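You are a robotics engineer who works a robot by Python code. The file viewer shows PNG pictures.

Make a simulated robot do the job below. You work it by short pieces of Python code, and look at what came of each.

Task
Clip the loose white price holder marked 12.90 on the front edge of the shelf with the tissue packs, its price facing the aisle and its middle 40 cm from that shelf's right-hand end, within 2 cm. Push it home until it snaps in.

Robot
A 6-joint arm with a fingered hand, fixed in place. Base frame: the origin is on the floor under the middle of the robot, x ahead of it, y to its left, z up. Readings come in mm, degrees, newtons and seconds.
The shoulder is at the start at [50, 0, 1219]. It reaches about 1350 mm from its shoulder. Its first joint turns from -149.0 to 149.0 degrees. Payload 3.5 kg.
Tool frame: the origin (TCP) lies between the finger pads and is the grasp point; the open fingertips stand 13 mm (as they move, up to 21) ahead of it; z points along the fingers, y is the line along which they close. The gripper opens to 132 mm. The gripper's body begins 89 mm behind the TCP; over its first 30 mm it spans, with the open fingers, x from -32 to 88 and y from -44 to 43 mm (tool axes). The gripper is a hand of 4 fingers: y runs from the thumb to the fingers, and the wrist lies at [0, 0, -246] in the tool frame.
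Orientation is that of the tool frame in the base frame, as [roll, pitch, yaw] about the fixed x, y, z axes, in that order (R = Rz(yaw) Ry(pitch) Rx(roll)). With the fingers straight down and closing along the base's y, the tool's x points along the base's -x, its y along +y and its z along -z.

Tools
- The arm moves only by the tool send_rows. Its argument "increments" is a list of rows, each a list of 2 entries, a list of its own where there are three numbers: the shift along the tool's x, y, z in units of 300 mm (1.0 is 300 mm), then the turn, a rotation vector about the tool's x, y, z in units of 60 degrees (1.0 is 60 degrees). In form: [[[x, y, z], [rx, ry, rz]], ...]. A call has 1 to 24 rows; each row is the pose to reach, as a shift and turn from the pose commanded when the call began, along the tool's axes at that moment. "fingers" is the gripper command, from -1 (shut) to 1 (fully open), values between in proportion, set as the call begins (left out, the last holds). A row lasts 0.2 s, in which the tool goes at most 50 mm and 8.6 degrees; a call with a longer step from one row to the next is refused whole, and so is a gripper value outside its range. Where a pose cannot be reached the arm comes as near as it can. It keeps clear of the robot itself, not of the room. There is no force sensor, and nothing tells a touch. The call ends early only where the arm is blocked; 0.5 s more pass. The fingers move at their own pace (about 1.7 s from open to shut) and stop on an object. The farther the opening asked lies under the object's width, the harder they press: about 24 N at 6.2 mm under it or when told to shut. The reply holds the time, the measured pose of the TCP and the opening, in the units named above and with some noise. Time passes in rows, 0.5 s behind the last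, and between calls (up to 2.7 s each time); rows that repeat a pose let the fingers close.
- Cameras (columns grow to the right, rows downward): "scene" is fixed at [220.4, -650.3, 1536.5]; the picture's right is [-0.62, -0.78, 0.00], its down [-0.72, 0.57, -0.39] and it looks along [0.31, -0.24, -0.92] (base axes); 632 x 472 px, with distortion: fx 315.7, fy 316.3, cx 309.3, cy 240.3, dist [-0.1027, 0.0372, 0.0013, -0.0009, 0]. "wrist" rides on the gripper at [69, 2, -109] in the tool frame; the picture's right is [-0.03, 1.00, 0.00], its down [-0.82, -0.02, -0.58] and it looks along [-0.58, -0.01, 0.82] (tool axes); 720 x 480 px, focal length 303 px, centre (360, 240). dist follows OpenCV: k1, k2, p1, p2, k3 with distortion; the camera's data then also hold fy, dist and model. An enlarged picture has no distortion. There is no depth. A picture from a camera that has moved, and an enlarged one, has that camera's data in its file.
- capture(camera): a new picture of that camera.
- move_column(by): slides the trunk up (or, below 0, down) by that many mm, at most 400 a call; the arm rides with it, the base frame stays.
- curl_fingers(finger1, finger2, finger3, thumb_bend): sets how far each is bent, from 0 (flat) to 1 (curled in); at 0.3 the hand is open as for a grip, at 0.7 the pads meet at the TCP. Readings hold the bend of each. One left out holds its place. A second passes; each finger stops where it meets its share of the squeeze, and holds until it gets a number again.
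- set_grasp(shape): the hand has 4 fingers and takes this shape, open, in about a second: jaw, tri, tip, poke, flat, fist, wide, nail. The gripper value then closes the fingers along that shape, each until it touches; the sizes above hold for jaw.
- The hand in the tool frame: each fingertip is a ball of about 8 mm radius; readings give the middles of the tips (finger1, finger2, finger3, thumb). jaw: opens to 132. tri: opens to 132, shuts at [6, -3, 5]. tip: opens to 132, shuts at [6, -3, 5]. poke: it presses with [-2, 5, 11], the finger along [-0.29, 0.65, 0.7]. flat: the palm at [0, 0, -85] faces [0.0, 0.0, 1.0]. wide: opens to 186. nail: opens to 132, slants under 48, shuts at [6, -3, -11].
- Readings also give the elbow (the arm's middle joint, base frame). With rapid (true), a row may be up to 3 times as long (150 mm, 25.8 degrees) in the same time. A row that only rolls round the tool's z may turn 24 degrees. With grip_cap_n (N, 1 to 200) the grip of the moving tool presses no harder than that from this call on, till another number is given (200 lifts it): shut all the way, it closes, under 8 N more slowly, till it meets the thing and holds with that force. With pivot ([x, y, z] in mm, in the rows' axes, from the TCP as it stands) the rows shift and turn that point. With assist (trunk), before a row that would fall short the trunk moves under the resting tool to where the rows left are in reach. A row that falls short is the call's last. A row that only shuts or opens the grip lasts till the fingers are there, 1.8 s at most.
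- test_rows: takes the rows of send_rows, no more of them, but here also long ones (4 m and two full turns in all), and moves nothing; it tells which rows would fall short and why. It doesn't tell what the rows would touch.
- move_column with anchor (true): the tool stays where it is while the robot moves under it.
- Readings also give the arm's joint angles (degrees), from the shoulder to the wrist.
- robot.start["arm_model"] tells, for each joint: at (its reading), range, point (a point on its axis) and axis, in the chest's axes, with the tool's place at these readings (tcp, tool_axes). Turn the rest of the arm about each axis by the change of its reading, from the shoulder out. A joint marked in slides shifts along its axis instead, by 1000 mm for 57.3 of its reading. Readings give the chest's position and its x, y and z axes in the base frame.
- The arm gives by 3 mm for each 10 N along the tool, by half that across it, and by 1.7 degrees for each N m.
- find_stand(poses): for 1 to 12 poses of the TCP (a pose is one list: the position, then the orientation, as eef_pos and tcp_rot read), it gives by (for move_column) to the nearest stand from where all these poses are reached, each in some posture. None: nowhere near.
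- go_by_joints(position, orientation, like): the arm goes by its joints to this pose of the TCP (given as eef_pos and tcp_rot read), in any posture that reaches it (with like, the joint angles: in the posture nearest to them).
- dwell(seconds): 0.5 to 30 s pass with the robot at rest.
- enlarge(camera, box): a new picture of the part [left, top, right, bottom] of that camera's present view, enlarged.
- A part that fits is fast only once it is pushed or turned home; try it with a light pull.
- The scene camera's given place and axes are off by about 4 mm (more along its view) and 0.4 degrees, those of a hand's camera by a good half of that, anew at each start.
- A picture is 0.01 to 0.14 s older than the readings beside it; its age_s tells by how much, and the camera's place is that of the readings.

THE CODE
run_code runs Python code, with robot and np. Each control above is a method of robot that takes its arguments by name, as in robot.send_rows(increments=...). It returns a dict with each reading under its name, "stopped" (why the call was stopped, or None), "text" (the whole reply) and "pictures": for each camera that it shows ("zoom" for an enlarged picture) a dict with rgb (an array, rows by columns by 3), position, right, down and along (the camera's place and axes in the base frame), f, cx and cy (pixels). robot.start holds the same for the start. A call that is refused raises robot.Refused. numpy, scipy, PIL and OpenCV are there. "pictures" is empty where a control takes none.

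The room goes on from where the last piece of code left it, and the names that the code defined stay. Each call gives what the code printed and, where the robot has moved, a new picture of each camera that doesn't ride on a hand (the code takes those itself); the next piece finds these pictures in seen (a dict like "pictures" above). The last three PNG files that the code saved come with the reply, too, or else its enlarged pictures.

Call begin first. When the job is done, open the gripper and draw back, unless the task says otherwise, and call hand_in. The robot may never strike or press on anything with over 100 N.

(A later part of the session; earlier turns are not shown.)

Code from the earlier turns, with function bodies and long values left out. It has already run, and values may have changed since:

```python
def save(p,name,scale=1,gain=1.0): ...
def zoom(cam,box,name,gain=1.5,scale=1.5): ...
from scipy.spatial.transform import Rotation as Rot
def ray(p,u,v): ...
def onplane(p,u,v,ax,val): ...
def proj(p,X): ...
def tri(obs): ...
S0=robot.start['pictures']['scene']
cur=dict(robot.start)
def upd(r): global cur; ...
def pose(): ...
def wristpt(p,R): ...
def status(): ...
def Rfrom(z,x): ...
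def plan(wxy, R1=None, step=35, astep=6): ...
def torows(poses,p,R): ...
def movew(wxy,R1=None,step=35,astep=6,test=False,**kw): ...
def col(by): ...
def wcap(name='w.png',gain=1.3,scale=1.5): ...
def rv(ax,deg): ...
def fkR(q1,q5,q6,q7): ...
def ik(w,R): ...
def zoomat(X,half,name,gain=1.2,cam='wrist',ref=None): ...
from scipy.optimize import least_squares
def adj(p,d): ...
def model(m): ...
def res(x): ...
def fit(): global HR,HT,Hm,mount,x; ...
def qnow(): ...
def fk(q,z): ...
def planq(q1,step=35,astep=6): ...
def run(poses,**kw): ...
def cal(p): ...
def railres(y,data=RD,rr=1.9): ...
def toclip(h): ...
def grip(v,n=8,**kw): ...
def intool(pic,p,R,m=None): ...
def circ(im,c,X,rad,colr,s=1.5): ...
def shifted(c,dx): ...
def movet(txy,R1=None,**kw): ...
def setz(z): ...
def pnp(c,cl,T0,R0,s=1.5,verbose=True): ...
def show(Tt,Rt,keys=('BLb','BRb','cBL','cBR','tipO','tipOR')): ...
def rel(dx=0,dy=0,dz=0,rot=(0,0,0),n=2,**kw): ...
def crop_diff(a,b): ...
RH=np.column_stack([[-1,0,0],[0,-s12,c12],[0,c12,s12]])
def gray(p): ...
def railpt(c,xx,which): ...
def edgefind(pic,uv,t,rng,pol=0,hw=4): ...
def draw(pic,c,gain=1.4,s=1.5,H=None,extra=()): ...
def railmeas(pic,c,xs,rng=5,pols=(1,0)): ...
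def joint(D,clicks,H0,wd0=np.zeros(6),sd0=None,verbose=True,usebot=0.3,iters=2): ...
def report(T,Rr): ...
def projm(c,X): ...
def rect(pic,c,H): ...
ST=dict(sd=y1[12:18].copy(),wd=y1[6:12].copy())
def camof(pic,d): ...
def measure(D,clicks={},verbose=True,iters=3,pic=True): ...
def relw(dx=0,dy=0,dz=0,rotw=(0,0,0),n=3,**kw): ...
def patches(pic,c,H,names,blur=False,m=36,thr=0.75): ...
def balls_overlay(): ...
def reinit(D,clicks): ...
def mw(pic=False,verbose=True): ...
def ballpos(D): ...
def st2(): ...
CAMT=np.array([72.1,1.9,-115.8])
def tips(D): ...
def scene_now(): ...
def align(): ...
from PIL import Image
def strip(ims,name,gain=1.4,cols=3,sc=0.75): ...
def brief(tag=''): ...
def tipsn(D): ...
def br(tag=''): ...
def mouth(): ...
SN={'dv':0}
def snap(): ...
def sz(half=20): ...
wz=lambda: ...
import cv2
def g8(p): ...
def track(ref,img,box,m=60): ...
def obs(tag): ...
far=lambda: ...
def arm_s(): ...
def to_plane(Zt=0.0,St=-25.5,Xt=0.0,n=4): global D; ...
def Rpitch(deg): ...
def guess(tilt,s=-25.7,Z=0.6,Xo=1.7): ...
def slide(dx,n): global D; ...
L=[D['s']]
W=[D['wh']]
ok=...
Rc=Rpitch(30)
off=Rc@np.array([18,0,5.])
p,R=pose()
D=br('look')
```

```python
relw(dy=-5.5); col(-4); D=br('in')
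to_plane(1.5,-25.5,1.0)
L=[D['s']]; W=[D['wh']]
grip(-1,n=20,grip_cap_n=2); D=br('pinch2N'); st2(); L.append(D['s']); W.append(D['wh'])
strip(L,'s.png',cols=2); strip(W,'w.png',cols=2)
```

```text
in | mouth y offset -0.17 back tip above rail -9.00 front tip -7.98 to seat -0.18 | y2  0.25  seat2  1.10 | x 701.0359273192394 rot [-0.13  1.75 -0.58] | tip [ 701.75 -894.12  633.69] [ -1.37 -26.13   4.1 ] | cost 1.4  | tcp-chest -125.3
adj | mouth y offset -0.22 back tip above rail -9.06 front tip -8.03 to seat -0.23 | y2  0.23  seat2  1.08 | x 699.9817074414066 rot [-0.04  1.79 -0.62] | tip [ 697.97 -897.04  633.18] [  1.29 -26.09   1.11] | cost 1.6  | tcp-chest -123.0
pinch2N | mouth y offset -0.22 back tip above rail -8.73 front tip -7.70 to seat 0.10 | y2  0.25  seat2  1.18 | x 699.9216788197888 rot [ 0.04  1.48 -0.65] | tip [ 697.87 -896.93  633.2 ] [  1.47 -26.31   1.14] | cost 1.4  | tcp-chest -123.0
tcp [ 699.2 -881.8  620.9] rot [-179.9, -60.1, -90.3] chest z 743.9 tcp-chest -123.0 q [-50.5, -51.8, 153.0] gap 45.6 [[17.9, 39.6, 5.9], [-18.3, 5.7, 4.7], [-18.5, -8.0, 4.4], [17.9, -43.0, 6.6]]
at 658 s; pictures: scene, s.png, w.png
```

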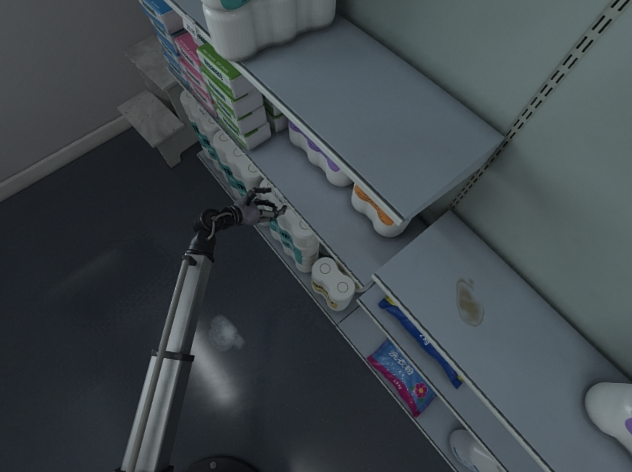

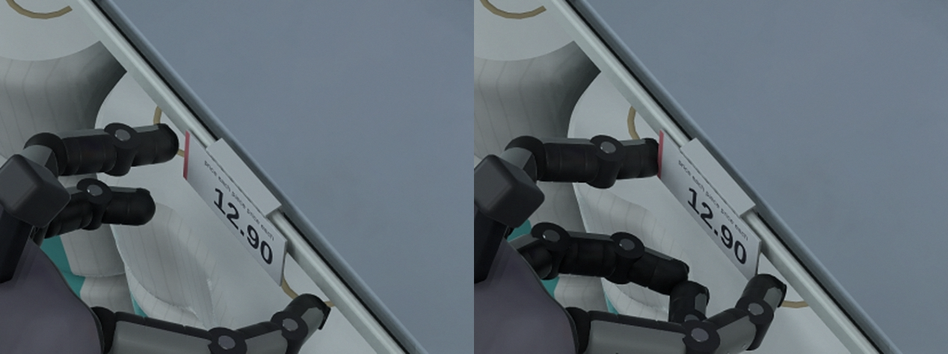

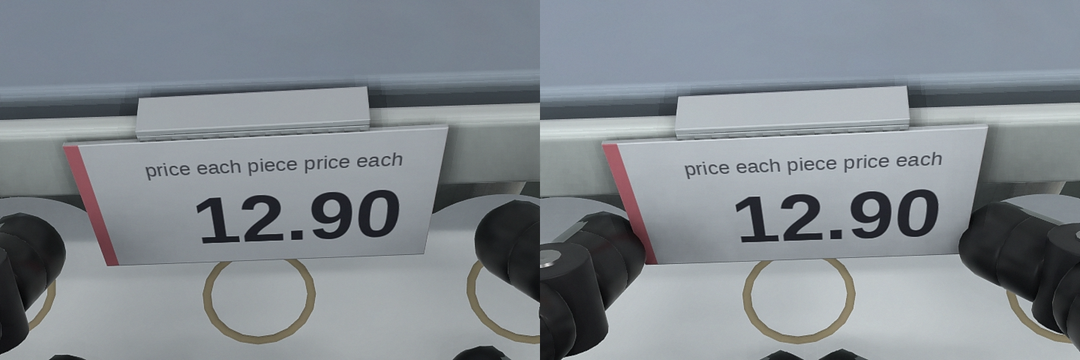

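```python
L=[];W=[]
relw(dy=-1.6); D=br('y-'); L.append(D['s']); W.append(D['wh'])
relw(dy=1.6); D=br('y+'); L.append(D['s']); W.append(D['wh'])
col(2.0); D=br('up'); L.append(D['s']); W.append(D['wh'])
grip(0.33,n=7); D=br('open'); L.append(D['s']); W.append(D['wh'])
strip(L,'s.png',cols=2); strip(W,'w.png',cols=2)
```

```text
y- | mouth y offset -0.21 back tip above rail -8.57 front tip -7.57 to seat 0.24 | y2  0.24  seat2  1.14 | x 701.3511187186266 rot [-0.26  1.23 -0.61] | tip [ 699.24 -897.72  633.06] [  1.63 -26.29   0.43] | cost 1.7  | tcp-chest -123.3
y+ | mouth y offset -0.21 back tip above rail -8.53 front tip -7.53 to seat 0.28 | y2  0.25  seat2  1.17 | x 701.3967564429739 rot [-0.27  1.22 -0.62] | tip [ 699.45 -897.41  633.11] [  1.47 -26.33   0.74] | cost 1.7  | tcp-chest -123.2
up | mouth y offset -0.20 back tip above rail -8.52 front tip -7.52 to seat 0.29 | y2  0.25  seat2  1.19 | x 701.2966064640299 rot [-0.29  1.23 -0.62] | tip [ 699.4  -897.37  635.6 ] [  1.46 -23.91   1.28] | cost 1.8  | tcp-chest -123.5
open | mouth y offset -0.21 back tip above rail -8.53 front tip -7.53 to seat 0.28 | y2  0.25  seat2  1.18 | x 701.3035729474676 rot [-0.32  1.22 -0.63] | tip [ 699.32 -897.37  635.52] [  1.56 -23.97   1.28] | cost 1.6  | tcp-chest -123.3
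at 662 s; pictures: scene, s.png, w.png
```

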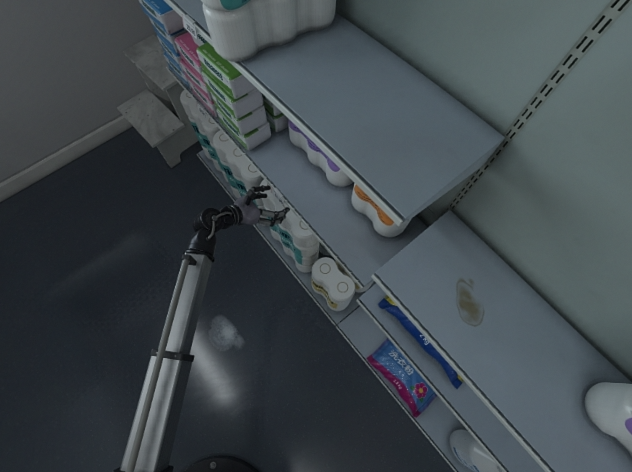

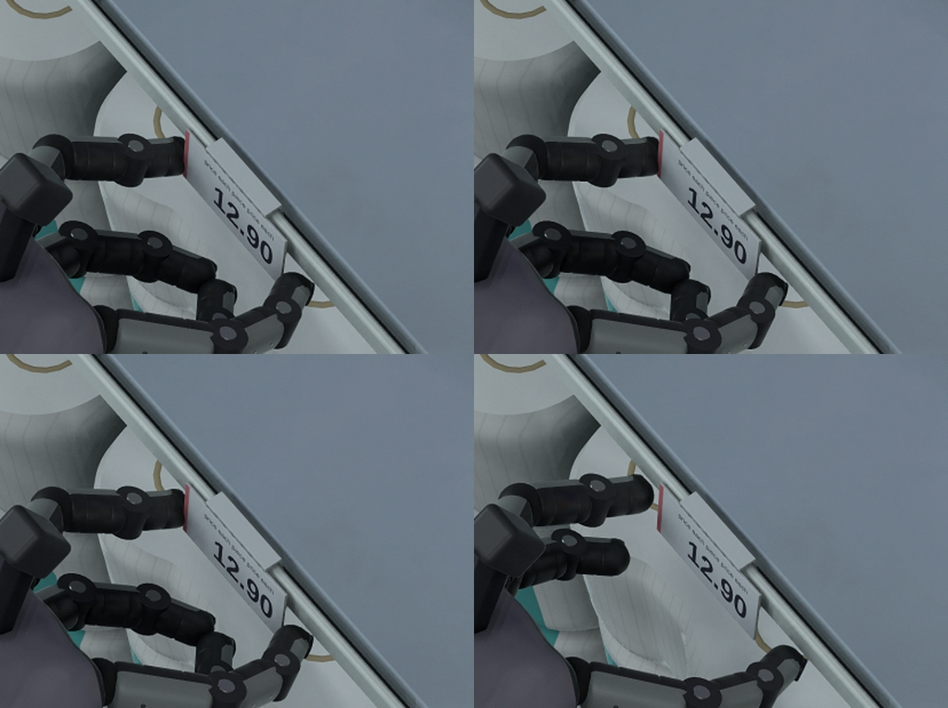

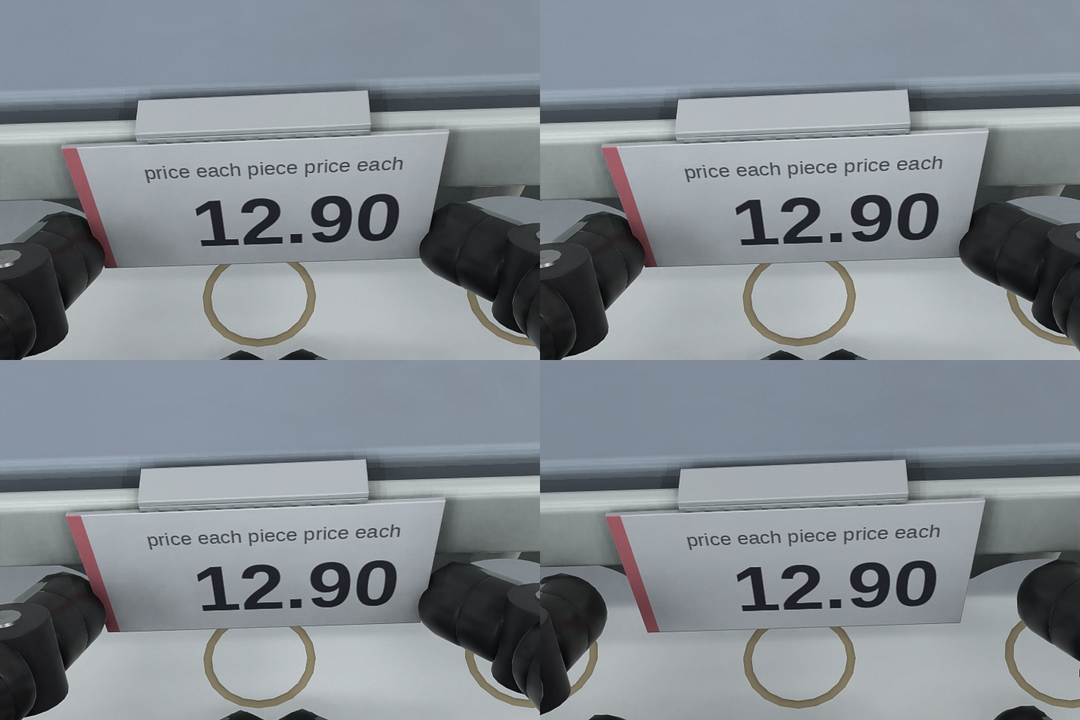

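```python
u,v=proj(S0,[303,-908,655]); print(u,v)
e=robot.enlarge(camera='scene',box=[int(u-32),int(v-24),int(u+32),int(v+24)])['pictures']['zoom']
im=np.clip(e['rgb']*1.8,0,255).astype(np.uint8); im=cv2.resize(im,None,fx=1.8,fy=1.8,interpolation=cv2.INTER_CUBIC)
c=adj(e,ST['sd'])
for xx in (343,323,303.3,283):
    for P in ([xx,-908.3,658.8],):
        q=proj(c,P); cv2.circle(im,(int(q[0]*1.8),int(q[1]*1.8)),3,(255,0,0),1); cv2.putText(im,'%d'%xx,(int(q[0]*1.8)+6,int(q[1]*1.8)-6),0,0.5,(255,0,0),1)
Image.fromarray(im).save('a.png'); print(ST['sd'])
zoomat([680,-910,659],45,'z1.png',1.7)
u,v=proj(S0,[680,-908,659]); save(robot.enlarge(camera='scene',box=[int(u-16),int(v-12),int(u+16),int(v+12)])['pictures']['zoom'],'s.png',1.5,2.0)
```

```text
362.03733767404935 287.89644321626287
[ 1.89 -0.53  1.81 -0.17  0.05  0.58]
at 662 s; pictures: a.png, z1.png, s.png
```

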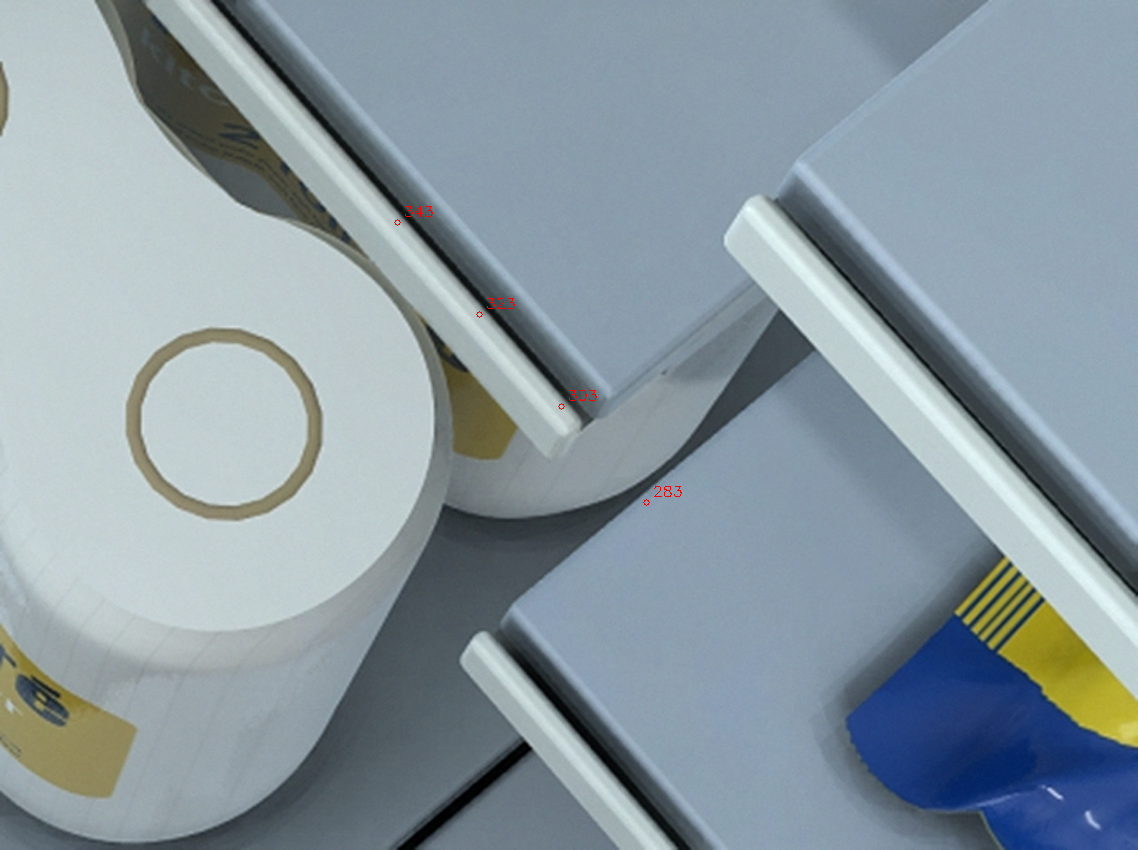

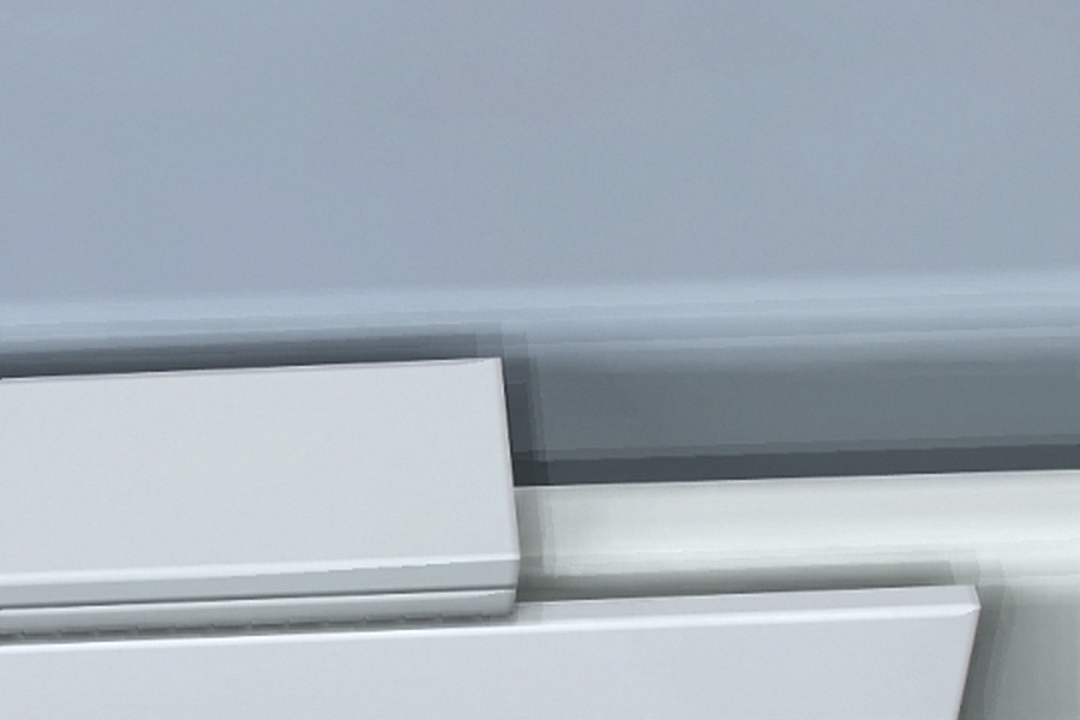

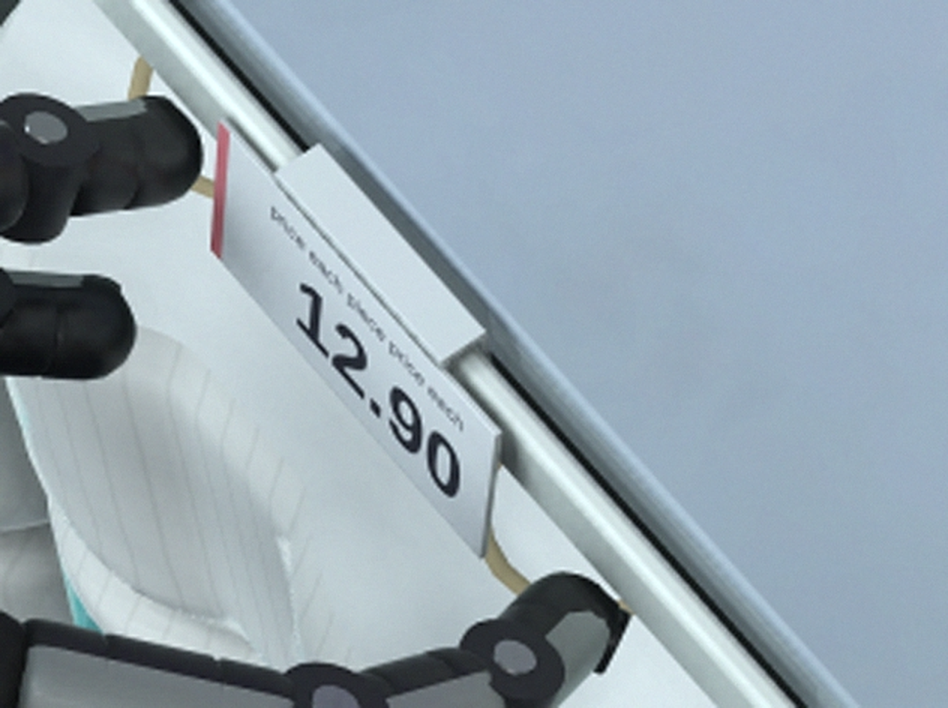

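```python
relw(dy=8); D=br('back'); X,Y=tipsn(D); T,Rr=ST['H']
col(672.0-X[2]); relw(dy=-902.0-X[1],dx=(T[0]-0.5)-X[0]); st2()
grip(-1,n=10,grip_cap_n=200); st2()
s_ref,w_ref=sz(),wz(); save(s_ref,'s.png',1.6,1.9); save(w_ref,'w.png',1.4,1.6)
```

```text
back | mouth y offset -0.14 back tip above rail -8.50 front tip -7.49 to seat 0.32 | y2  0.24  seat2  1.14 | x 700.8930411502414 rot [-0.25  1.13 -0.51] | tip [ 698.92 -889.57  635.71] [  1.64 -25.39   8.91] | cost 1.4  | tcp-chest -121.0
tcp [ 702.1 -886.9  661.2] rot [180.0, -59.9, -90.3] chest z 783.7 tcp-chest -122.5 q [-50.3, -51.7, 152.8] gap 89.6 [[17.9, 53.5, 6.3], [-18.0, 50.5, 6.4], [-18.1, -51.2, 6.1], [17.3, -51.9, 4.7]]
tcp [ 701.8 -886.9  661.3] rot [-179.9, -59.9, -90.3] chest z 783.7 tcp-chest -122.4 q [-50.3, -51.7, 152.8] gap 0.0 [[17.9, 4.4, 5.2], [-18.0, 5.0, 4.7], [-17.5, -5.8, 5.4], [17.4, -5.1, 3.5]]
at 671 s; pictures: scene, s.png, w.png
```

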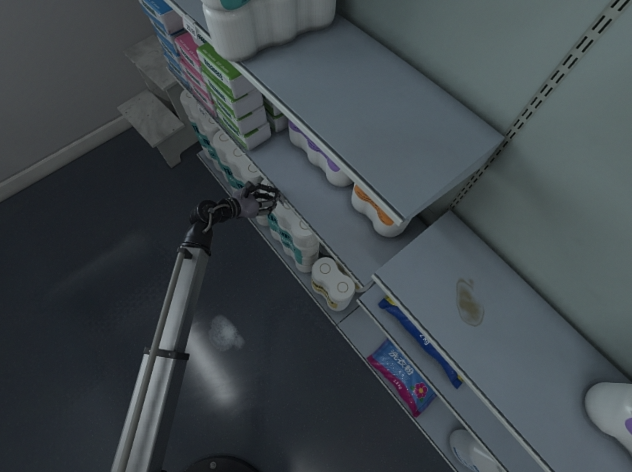

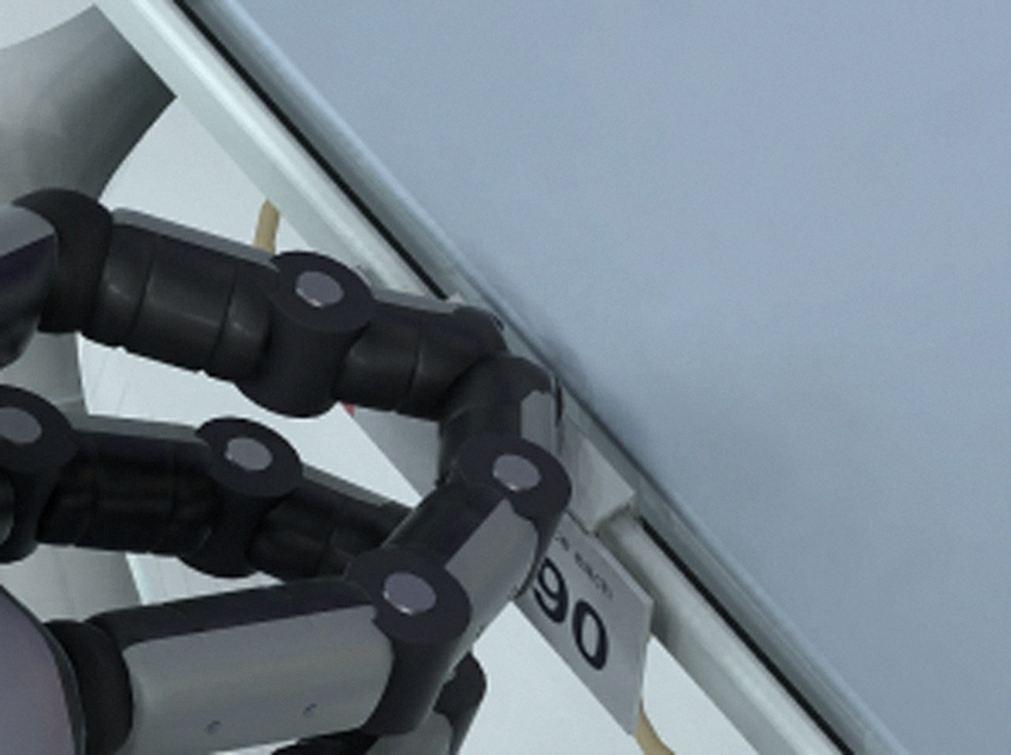

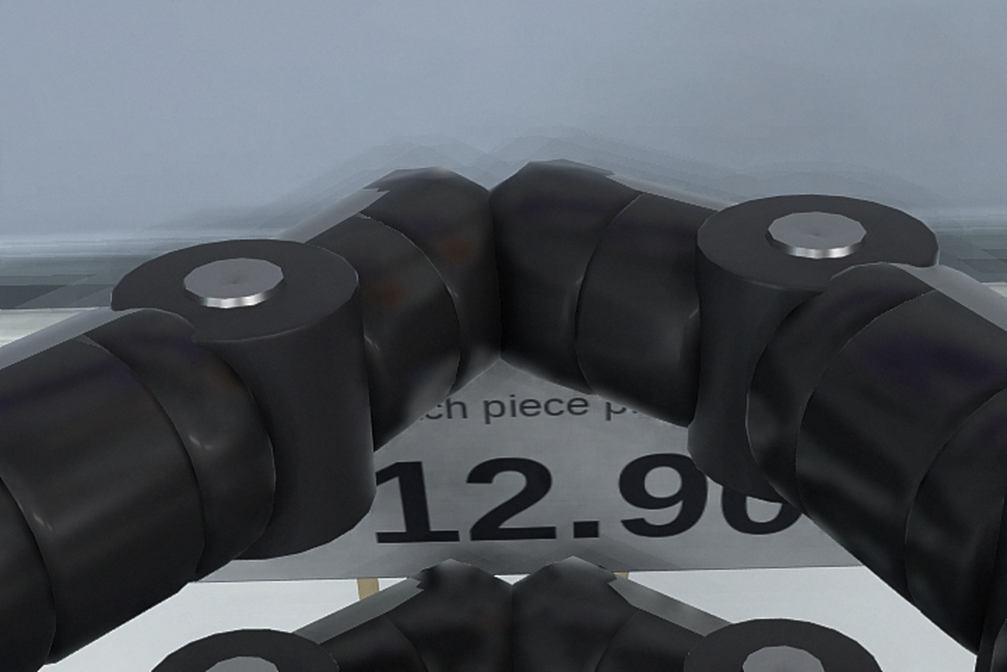

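```python
relw(dy=-1.0,dx=-1.5); st2()
s_ref,w_ref=sz(),wz(); tot=0; L=[];W=[]
def obs(tag):
    s,w=sz(),wz(); L.append(s); W.append(w); p,R=pose(); a=cur['chest axes'][2]
    print(tag,'tot %.1f'%tot,'tcp',p,cur['tcp_rot'],'gauge %.4f'%(0.707*(a[1]-a[0])),'| plate0',track(s_ref,s,[355,375,405,445],12),'clip end',track(s_ref,s,[368,300,405,338],8),'f1',track(s_ref,s,[305,280,350,320],25),cur['stopped'])
for k in range(4):
    col(-2.0); tot+=2; obs('dn')
strip(L,'s.png',cols=2); strip(W,'w.png',cols=2)
```

```text
tcp [ 698.7 -889.6  659.9] rot [-179.9, -59.9, -90.3] chest z 783.7 tcp-chest -123.8 q [-50.3, -51.6, 152.7] gap 0.0 [[17.9, 4.4, 5.2], [-18.0, 5.0, 4.7], [-17.5, -5.8, 5.4], [17.4, -5.1, 3.5]]
dn tot 2.0 tcp [ 698.4 -888.3  657. ] [-179.9, -60.0, -90.3] gauge -0.0001 | plate0 [ 0.   -0.01  1.  ] clip end [ 0.26 -0.03  0.97] f1 [1.52 5.11 0.98] None
dn tot 4.0 tcp [ 700.2 -889.2  656.4] [-179.9, -60.0, -90.3] gauge 0.0001 | plate0 [-0.11  0.17  0.99] clip end [ 0.39 -0.05  0.94] f1 [1.72 9.04 0.99] None
dn tot 6.0 tcp [ 698.7 -888.2  654.5] [-179.9, -60.2, -90.4] gauge 0.0004 | plate0 [-1.42  2.39  0.97] clip end [1.37 1.83 0.82] f1 [ 2.15 12.2   0.99] None
dn tot 8.0 tcp [ 699.7 -888.6  655.1] [179.9, -60.3, -90.1] gauge 0.0010 | plate0 [-0.83  3.19  0.98] clip end [1.51 2.45 0.75] f1 [ 2.34 14.14  0.99] None
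at 674 s; pictures: scene, s.png, w.png
```

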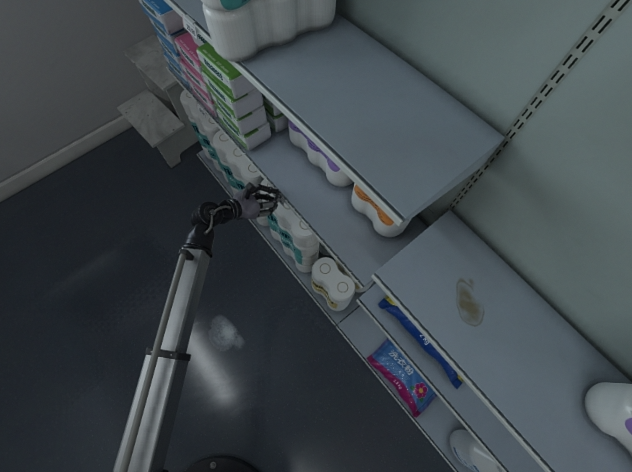

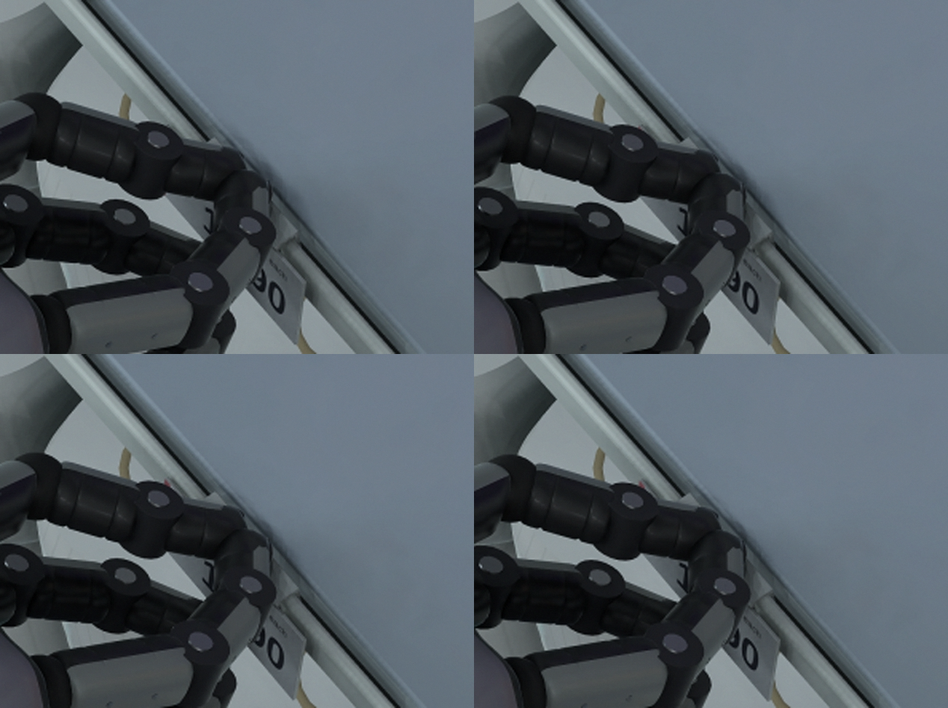

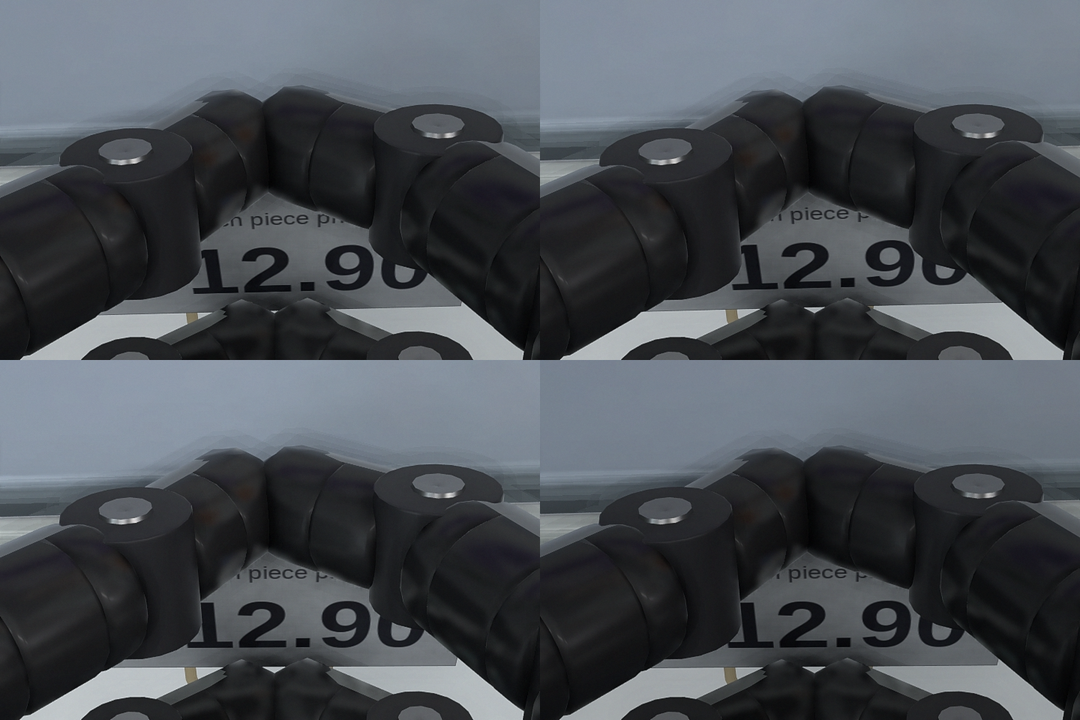

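```python
L=[];W=[]
for k in range(2):
    col(-2.5); tot+=2.5; obs('dn')
    a=cur['chest axes'][2]
    if cur['stopped'] or 0.707*(a[1]-a[0])>0.0024: break
upd(robot.dwell(seconds=0.7)); obs('hold')
col(5.0); tot-=5; obs('up')
col(4.0); tot-=4; obs('up')
col(5.0); tot-=5; obs('up')
strip(L,'s.png',cols=3,sc=0.6); strip(W,'w.png',cols=3,sc=0.6)
```

```text
dn tot 10.5 tcp [ 699.6 -888.6  654.9] [180.0, -60.6, -90.0] gauge 0.0015 | plate0 [-0.82  3.46  0.97] clip end [1.6  2.43 0.73] f1 [ 2.23 15.21  0.99] None
dn tot 13.0 tcp [ 699.4 -888.6  654.6] [179.9, -60.9, -89.9] gauge 0.0022 | plate0 [-0.6   3.71  0.97] clip end [1.64 2.5  0.72] f1 [ 2.36 16.57  0.98] None
hold tot 13.0 tcp [ 697.8 -889.1  652.9] [179.9, -60.9, -89.9] gauge 0.0022 | plate0 [-0.59  3.69  0.97] clip end [1.66 2.45 0.72] f1 [ 2.32 16.72  0.99] None
up tot 8.0 tcp [ 697.9 -889.1  653.2] [-179.8, -60.6, -90.2] gauge 0.0007 | plate0 [-0.31  4.01  0.98] clip end [1.49 1.78 0.73] f1 [ 1.94 16.1   0.99] None
up tot 4.0 tcp [ 699.4 -888.8  654.8] [-179.8, -59.9, -90.3] gauge 0.0000 | plate0 [-0.35  3.47  0.98] clip end [1.25 1.9  0.8 ] f1 [ 1.2  12.94  0.99] None
up tot -1.0 tcp [ 698.6 -889.   661.4] [-179.9, -60.1, -90.2] gauge 0.0000 | plate0 [-0.15  3.54  0.98] clip end [0.87 2.2  0.85] f1 [0.25 1.13 0.99] None
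at 678 s; pictures: scene, s.png, w.png
```

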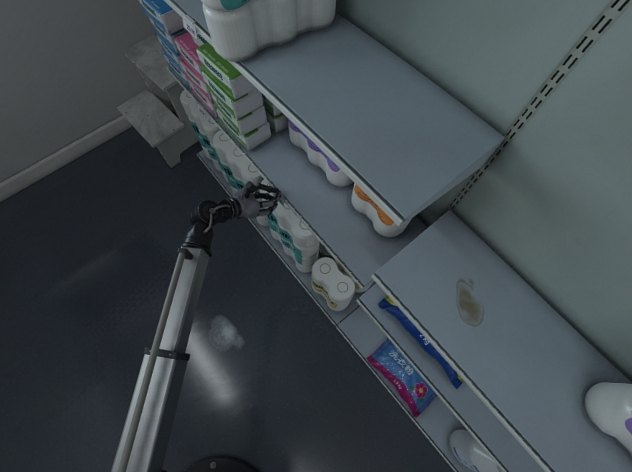

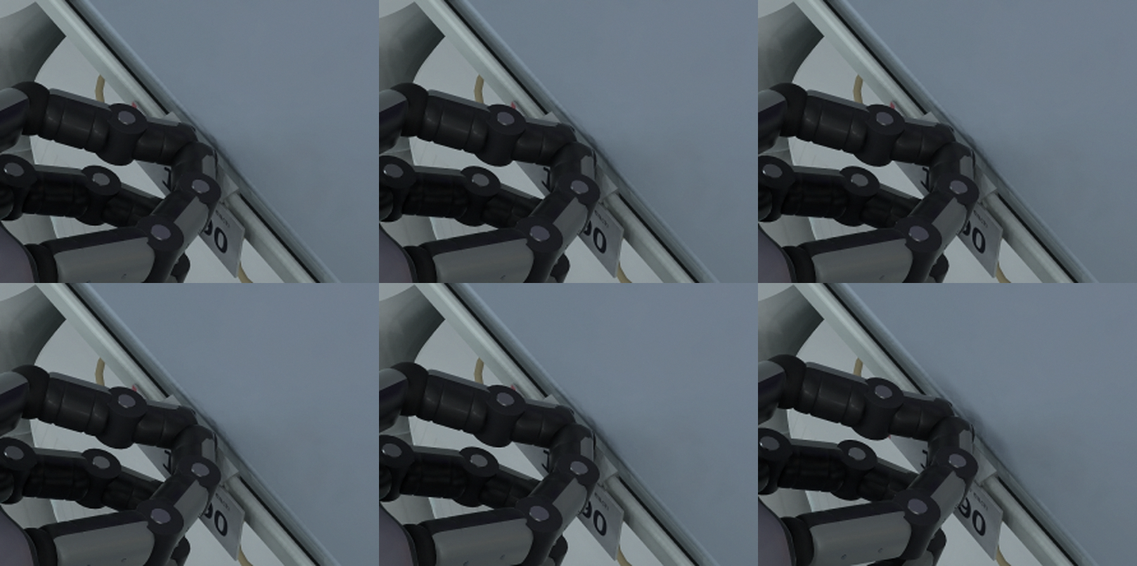

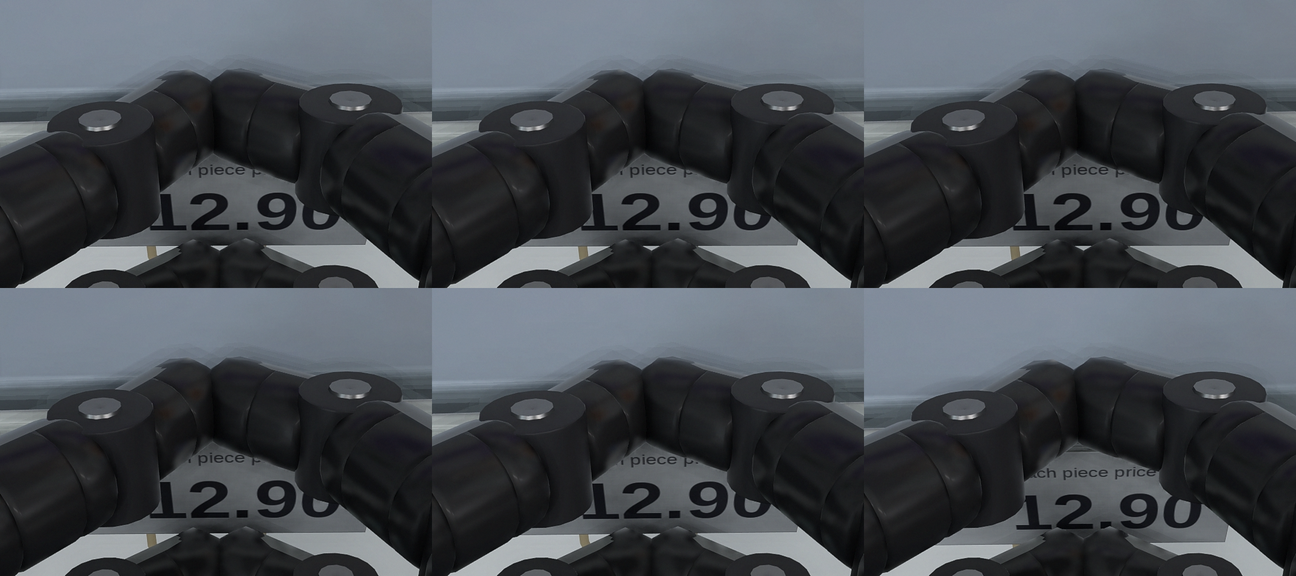

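```python
relw(dy=14); grip(0.33,n=8); SN['dv']=0
p,R=pose(); col(634-off[2]+1.0-p[2]); st2()
ST['H']=(np.array([700.8,-903.8,658.0]),RH.copy())
D=br('look'); D=br('look'); save(D['wh'],'w.png',1.2,1.4); save(D['s'],'s.png',1.3,1.6)
```

```text
tcp [ 699.3 -872.9  623.1] rot [-179.9, -60.0, -90.3] chest z 745.8 tcp-chest -122.7 q [-50.6, -52.1, 153.3] gap 85.7 [[17.7, 52.7, 6.3], [-18.2, 52.4, 5.2], [-18.6, -52.3, 5.0], [17.8, -50.5, 4.9]]
look | mouth y offset -0.27 back tip above rail -9.20 front tip -8.20 to seat -0.38 | y2  0.35  seat2  -0.45 | x 701.3011979671471 rot [-0.28 -0.08 -0.83] | tip [ 698.7  -888.03  636.34] [  2.86 -23.91  10.78] | cost 1.3  | tcp-chest -122.7
look | mouth y offset -0.26 back tip above rail -9.20 front tip -8.19 to seat -0.38 | y2  0.35  seat2  -0.44 | x 701.3013573315478 rot [-0.28 -0.08 -0.83] | tip [ 698.7  -888.03  636.34] [  2.85 -23.91  10.78] | cost 1.3  | tcp-chest -122.7
at 682 s; pictures: scene, w.png, s.png
```

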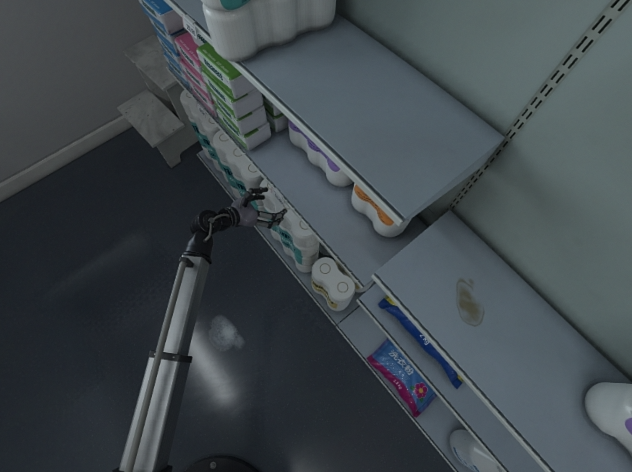

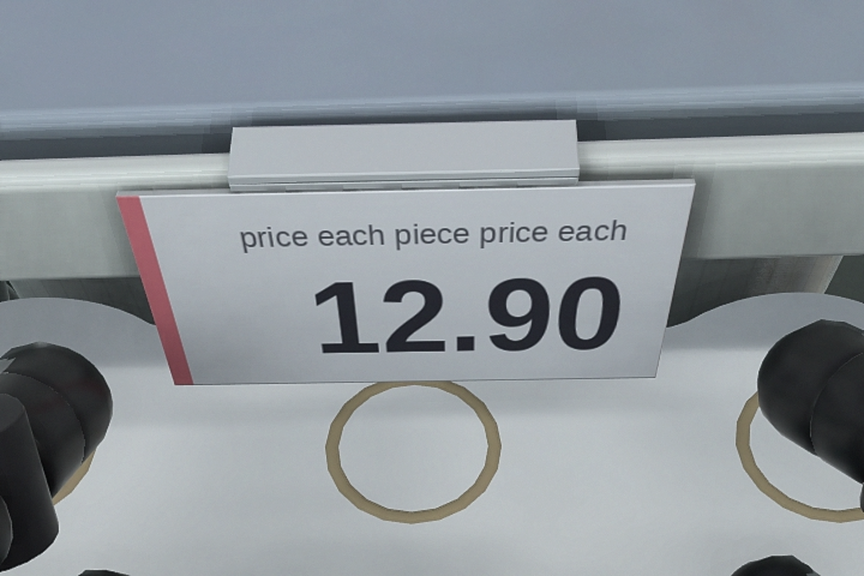

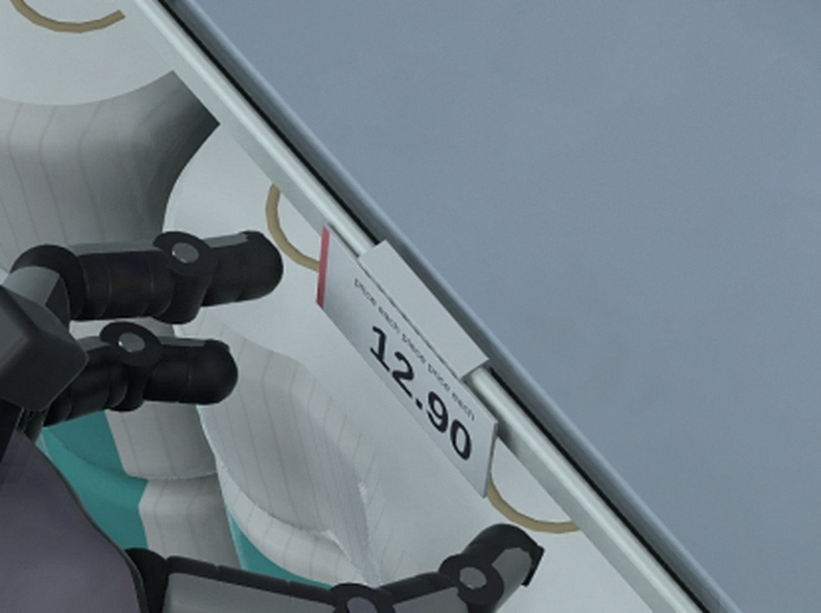

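```python
relw(dy=-6.5,dx=1.5); col(-3); D=br('in')
to_plane(-0.2,-26.0,1.0)
L=[D['s']]; W=[D['wh']]
grip(-1,n=18,grip_cap_n=3); D=br('pinch3N'); L.append(D['s']); W.append(D['wh'])
col(2.5); D=br('up'); L.append(D['s']); W.append(D['wh']); print(cur['chest axes'][2])
grip(0.33,n=7); D=br('open'); L.append(D['s']); W.append(D['wh'])
strip(L,'s.png',cols=2); strip(W,'w.png',cols=2)
```

```text
in | mouth y offset -0.28 back tip above rail -9.20 front tip -8.20 to seat -0.39 | y2  0.35  seat2  -0.44 | x 699.950298134985 rot [-0.32 -0.06 -0.85] | tip [ 699.15 -894.18  632.5 ] [  0.97 -26.42   4.02] | cost 1.5  | tcp-chest -123.6
adj | mouth y offset -0.32 back tip above rail -9.23 front tip -8.23 to seat -0.41 | y2  0.35  seat2  -0.43 | x 701.3206299016317 rot [-0.27 -0.02 -0.91] | tip [ 700.65 -898.24  632.98] [  0.76 -25.13   0.15] | cost 1.4  | tcp-chest -122.4
pinch3N | mouth y offset -0.29 back tip above rail -9.17 front tip -8.16 to seat -0.35 | y2  0.34  seat2  -0.37 | x 701.3228127174469 rot [-0.19 -0.02 -0.86] | tip [ 700.64 -898.28  632.94] [  0.77 -25.23   0.05] | cost 1.4  | tcp-chest -122.5
up | mouth y offset -0.26 back tip above rail -9.11 front tip -8.08 to seat -0.28 | y2  0.37  seat2  -0.29 | x 701.4262374486963 rot [ 0.   -0.01 -0.86] | tip [ 700.84 -898.21  634.61] [  0.67 -23.7    0.36] | cost 1.5  | tcp-chest -123.3
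[0.0001, -0.0002, 1.0]
open | mouth y offset -0.27 back tip above rail -9.10 front tip -8.07 to seat -0.27 | y2  0.36  seat2  -0.28 | x 701.4480719952949 rot [-0.08 -0.02 -0.86] | tip [ 700.81 -898.36  635.02] [  0.72 -23.27   0.33] | cost 1.5  | tcp-chest -122.9
at 693 s; pictures: scene, s.png, w.png
```

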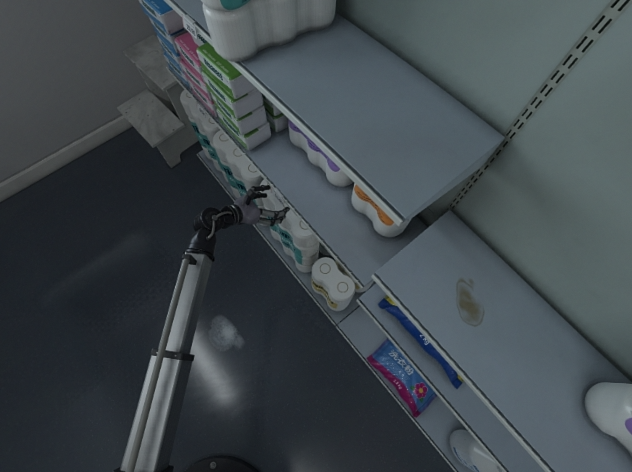

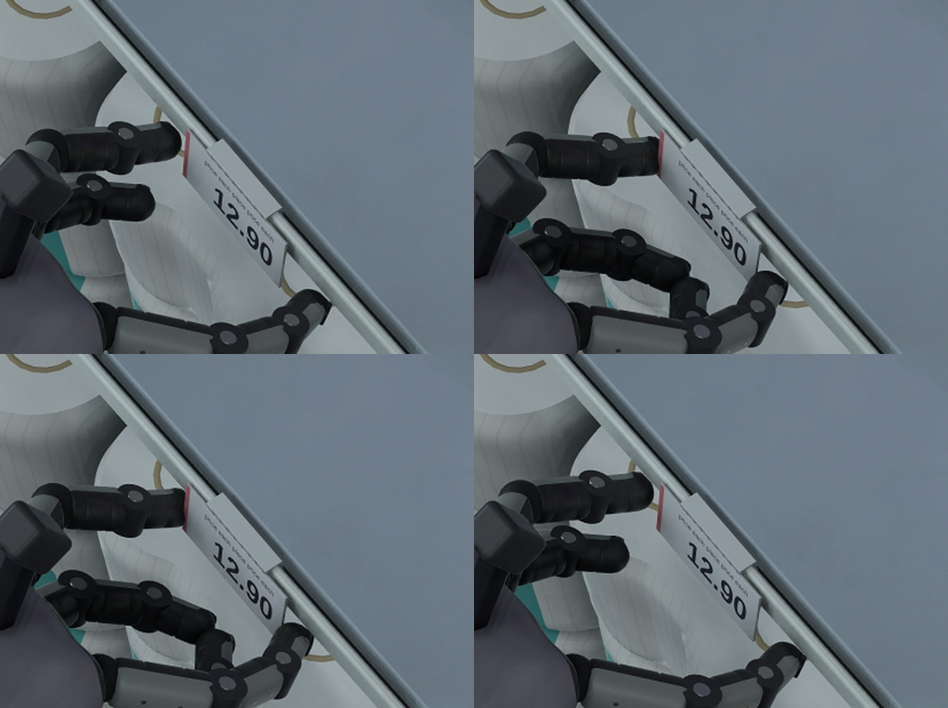

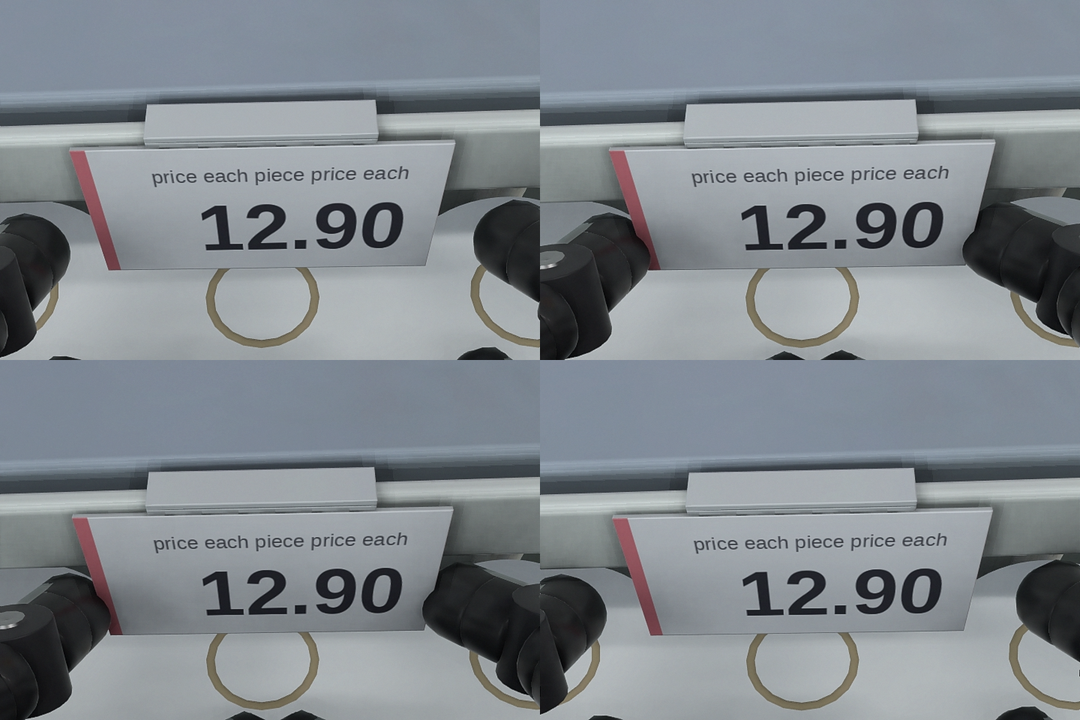

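```python
relw(dy=18); p,R=pose(); col(650.5-off[2]-p[2]); grip(-1,n=10,grip_cap_n=200)
movet([648,-880-off[1]],Rc); st2()
def handyz():
    p,R=pose(); x0=p[0]; out=[]
    P={k:robot.enlarge(camera='wrist',box=b)['pictures']['zoom'] for k,b in dict(a=[40,80,220,200],b=[500,70,680,190]).items()}
    xs={'a':x0+np.arange(62,112,5.),'b':x0-np.arange(62,112,5.)}
    xs={k:np.array([x for x in v if abs(x-701.3)>40]) for k,v in xs.items()}
    y=np.zeros(3)
    def cam(k,y):
        c=dict(adj(P[k],mount)); Rz=Rot.from_rotvec([0,0,np.radians(y[2])]).as_matrix()
        c['position']=np.array(c['position'])+[0,y[0],y[1]]
        for n in('right','down','along'): c[n]=Rz@np.array(c[n])
        return c
    for it in range(3):
        ms={k:railmeas(P[k],cam(k,y),xs[k],rng=20 if it==0 else 4) if len(xs[k]) else [] for k in P}
        if it==0: ms={k:[m for m in v if m[0]=='top'] for k,v in ms.items()}
        f=lambda y: np.array([(proj(cam(k,y),railpt(cam(k,y),xx,wh))-uv)@n/(1 if wh=='top' else 4) for k in P for wh,xx,uv,n in ms[k]]+[y[1]/0.7,y[2]/0.5])
        so=least_squares(f,y,loss='soft_l1'); y=so.x
    X=cam('a',y)['position']+R@(np.array([18,0,5.])-CAMT)
    return X,y,so.cost,len(so.fun),P
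movet([648,-891-off[1]],Rc); X,y,c_,n_,P=handyz(); print(X,y,c_,n_)
strip([P['a'],P['b']],'w.png',cols=2); wcap('a.png',1.4,1.2)
```

```text
tcp [ 649.1 -864.9  638.6] rot [-179.9, -59.9, -89.8] chest z 761.7 tcp-chest -123.1 q [-49.2, -50.1, 151.1] gap 0.3 [[18.2, 4.2, 4.8], [-17.7, 5.6, 4.9], [-17.7, -4.1, 5.1], [18.2, -6.1, 4.6]]
[ 648.42 -893.49  651.35] [ 0.54 -0.34 -0.09] 0.5320895317484529 27
at 702 s; pictures: scene, w.png, a.png
```

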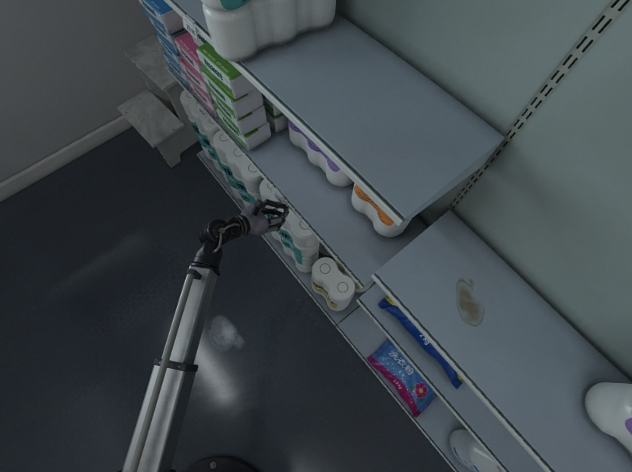

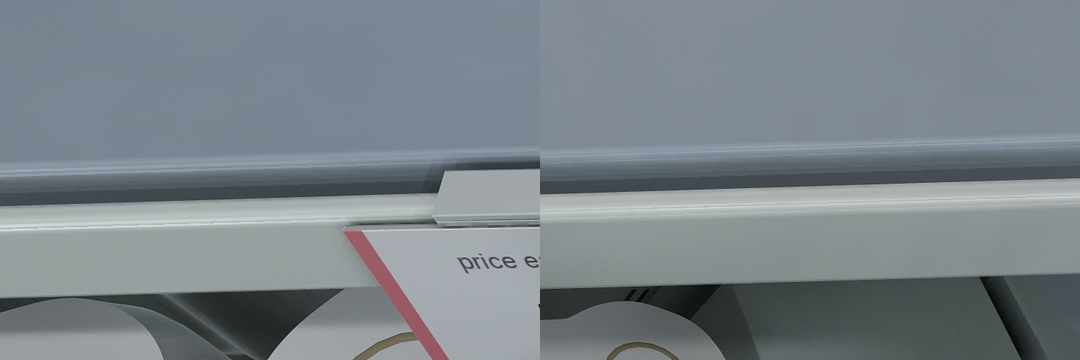

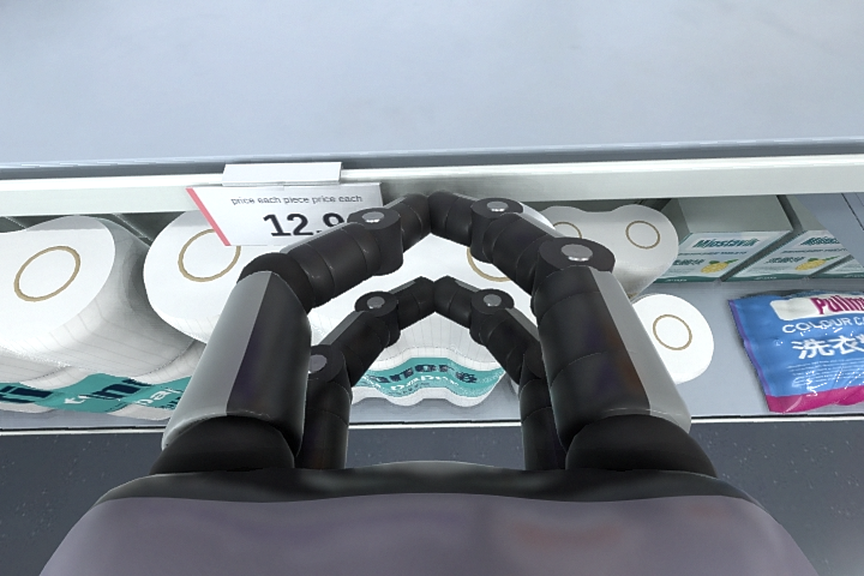

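```python
def touch(x,verbose=True):
    p,R=pose(); 
    movet([x,-890-off[1]],Rc)
    X,y,c_,n_,P=handyz(); log=[X[1]]; cmd=X[1]; stall=0
    for k in range(8):
        d=-(1.5); relw(dy=d); cmd+=d; X,y,c_,n_,P=handyz(); log.append(X[1])
        if X[1]-cmd>2.3: break
    print('x %.0f'%X[0],'z %.1f'%X[2],'y',np.round(log,1),'cmd %.1f'%cmd,'cost %.1f'%c_,n_)
    s=robot.enlarge(camera='scene',box=[int(a) for a in (lambda u,v:(u-14,v-10,u+14,v+11))(*proj(S0,[X[0],-905,652]))])['pictures']['zoom']
    relw(dy=-888-cmd)
    return X,s
relw(dy=4)
res_={}; L=[]
for x in (644,620,590):
    X,s=touch(x); res_[x]=X; L.append(s)
strip(L,'s.png',cols=3,gain=2.0,sc=0.7)
```

```text
x 646 z 651.5 y [-891.8 -893.6 -894.4 -895.  -895.3] cmd -897.8 cost 1.0 26
x 620 z 649.6 y [-890.6 -893.7 -894.1 -896.  -896.  -896.2 -896.4] cmd -899.6 cost 0.3 21
x 590 z 649.8 y [-890.4 -892.7 -893.5 -894.2 -894.5 -895.6] cmd -897.9 cost 0.7 24
at 719 s; pictures: scene, s.png
```

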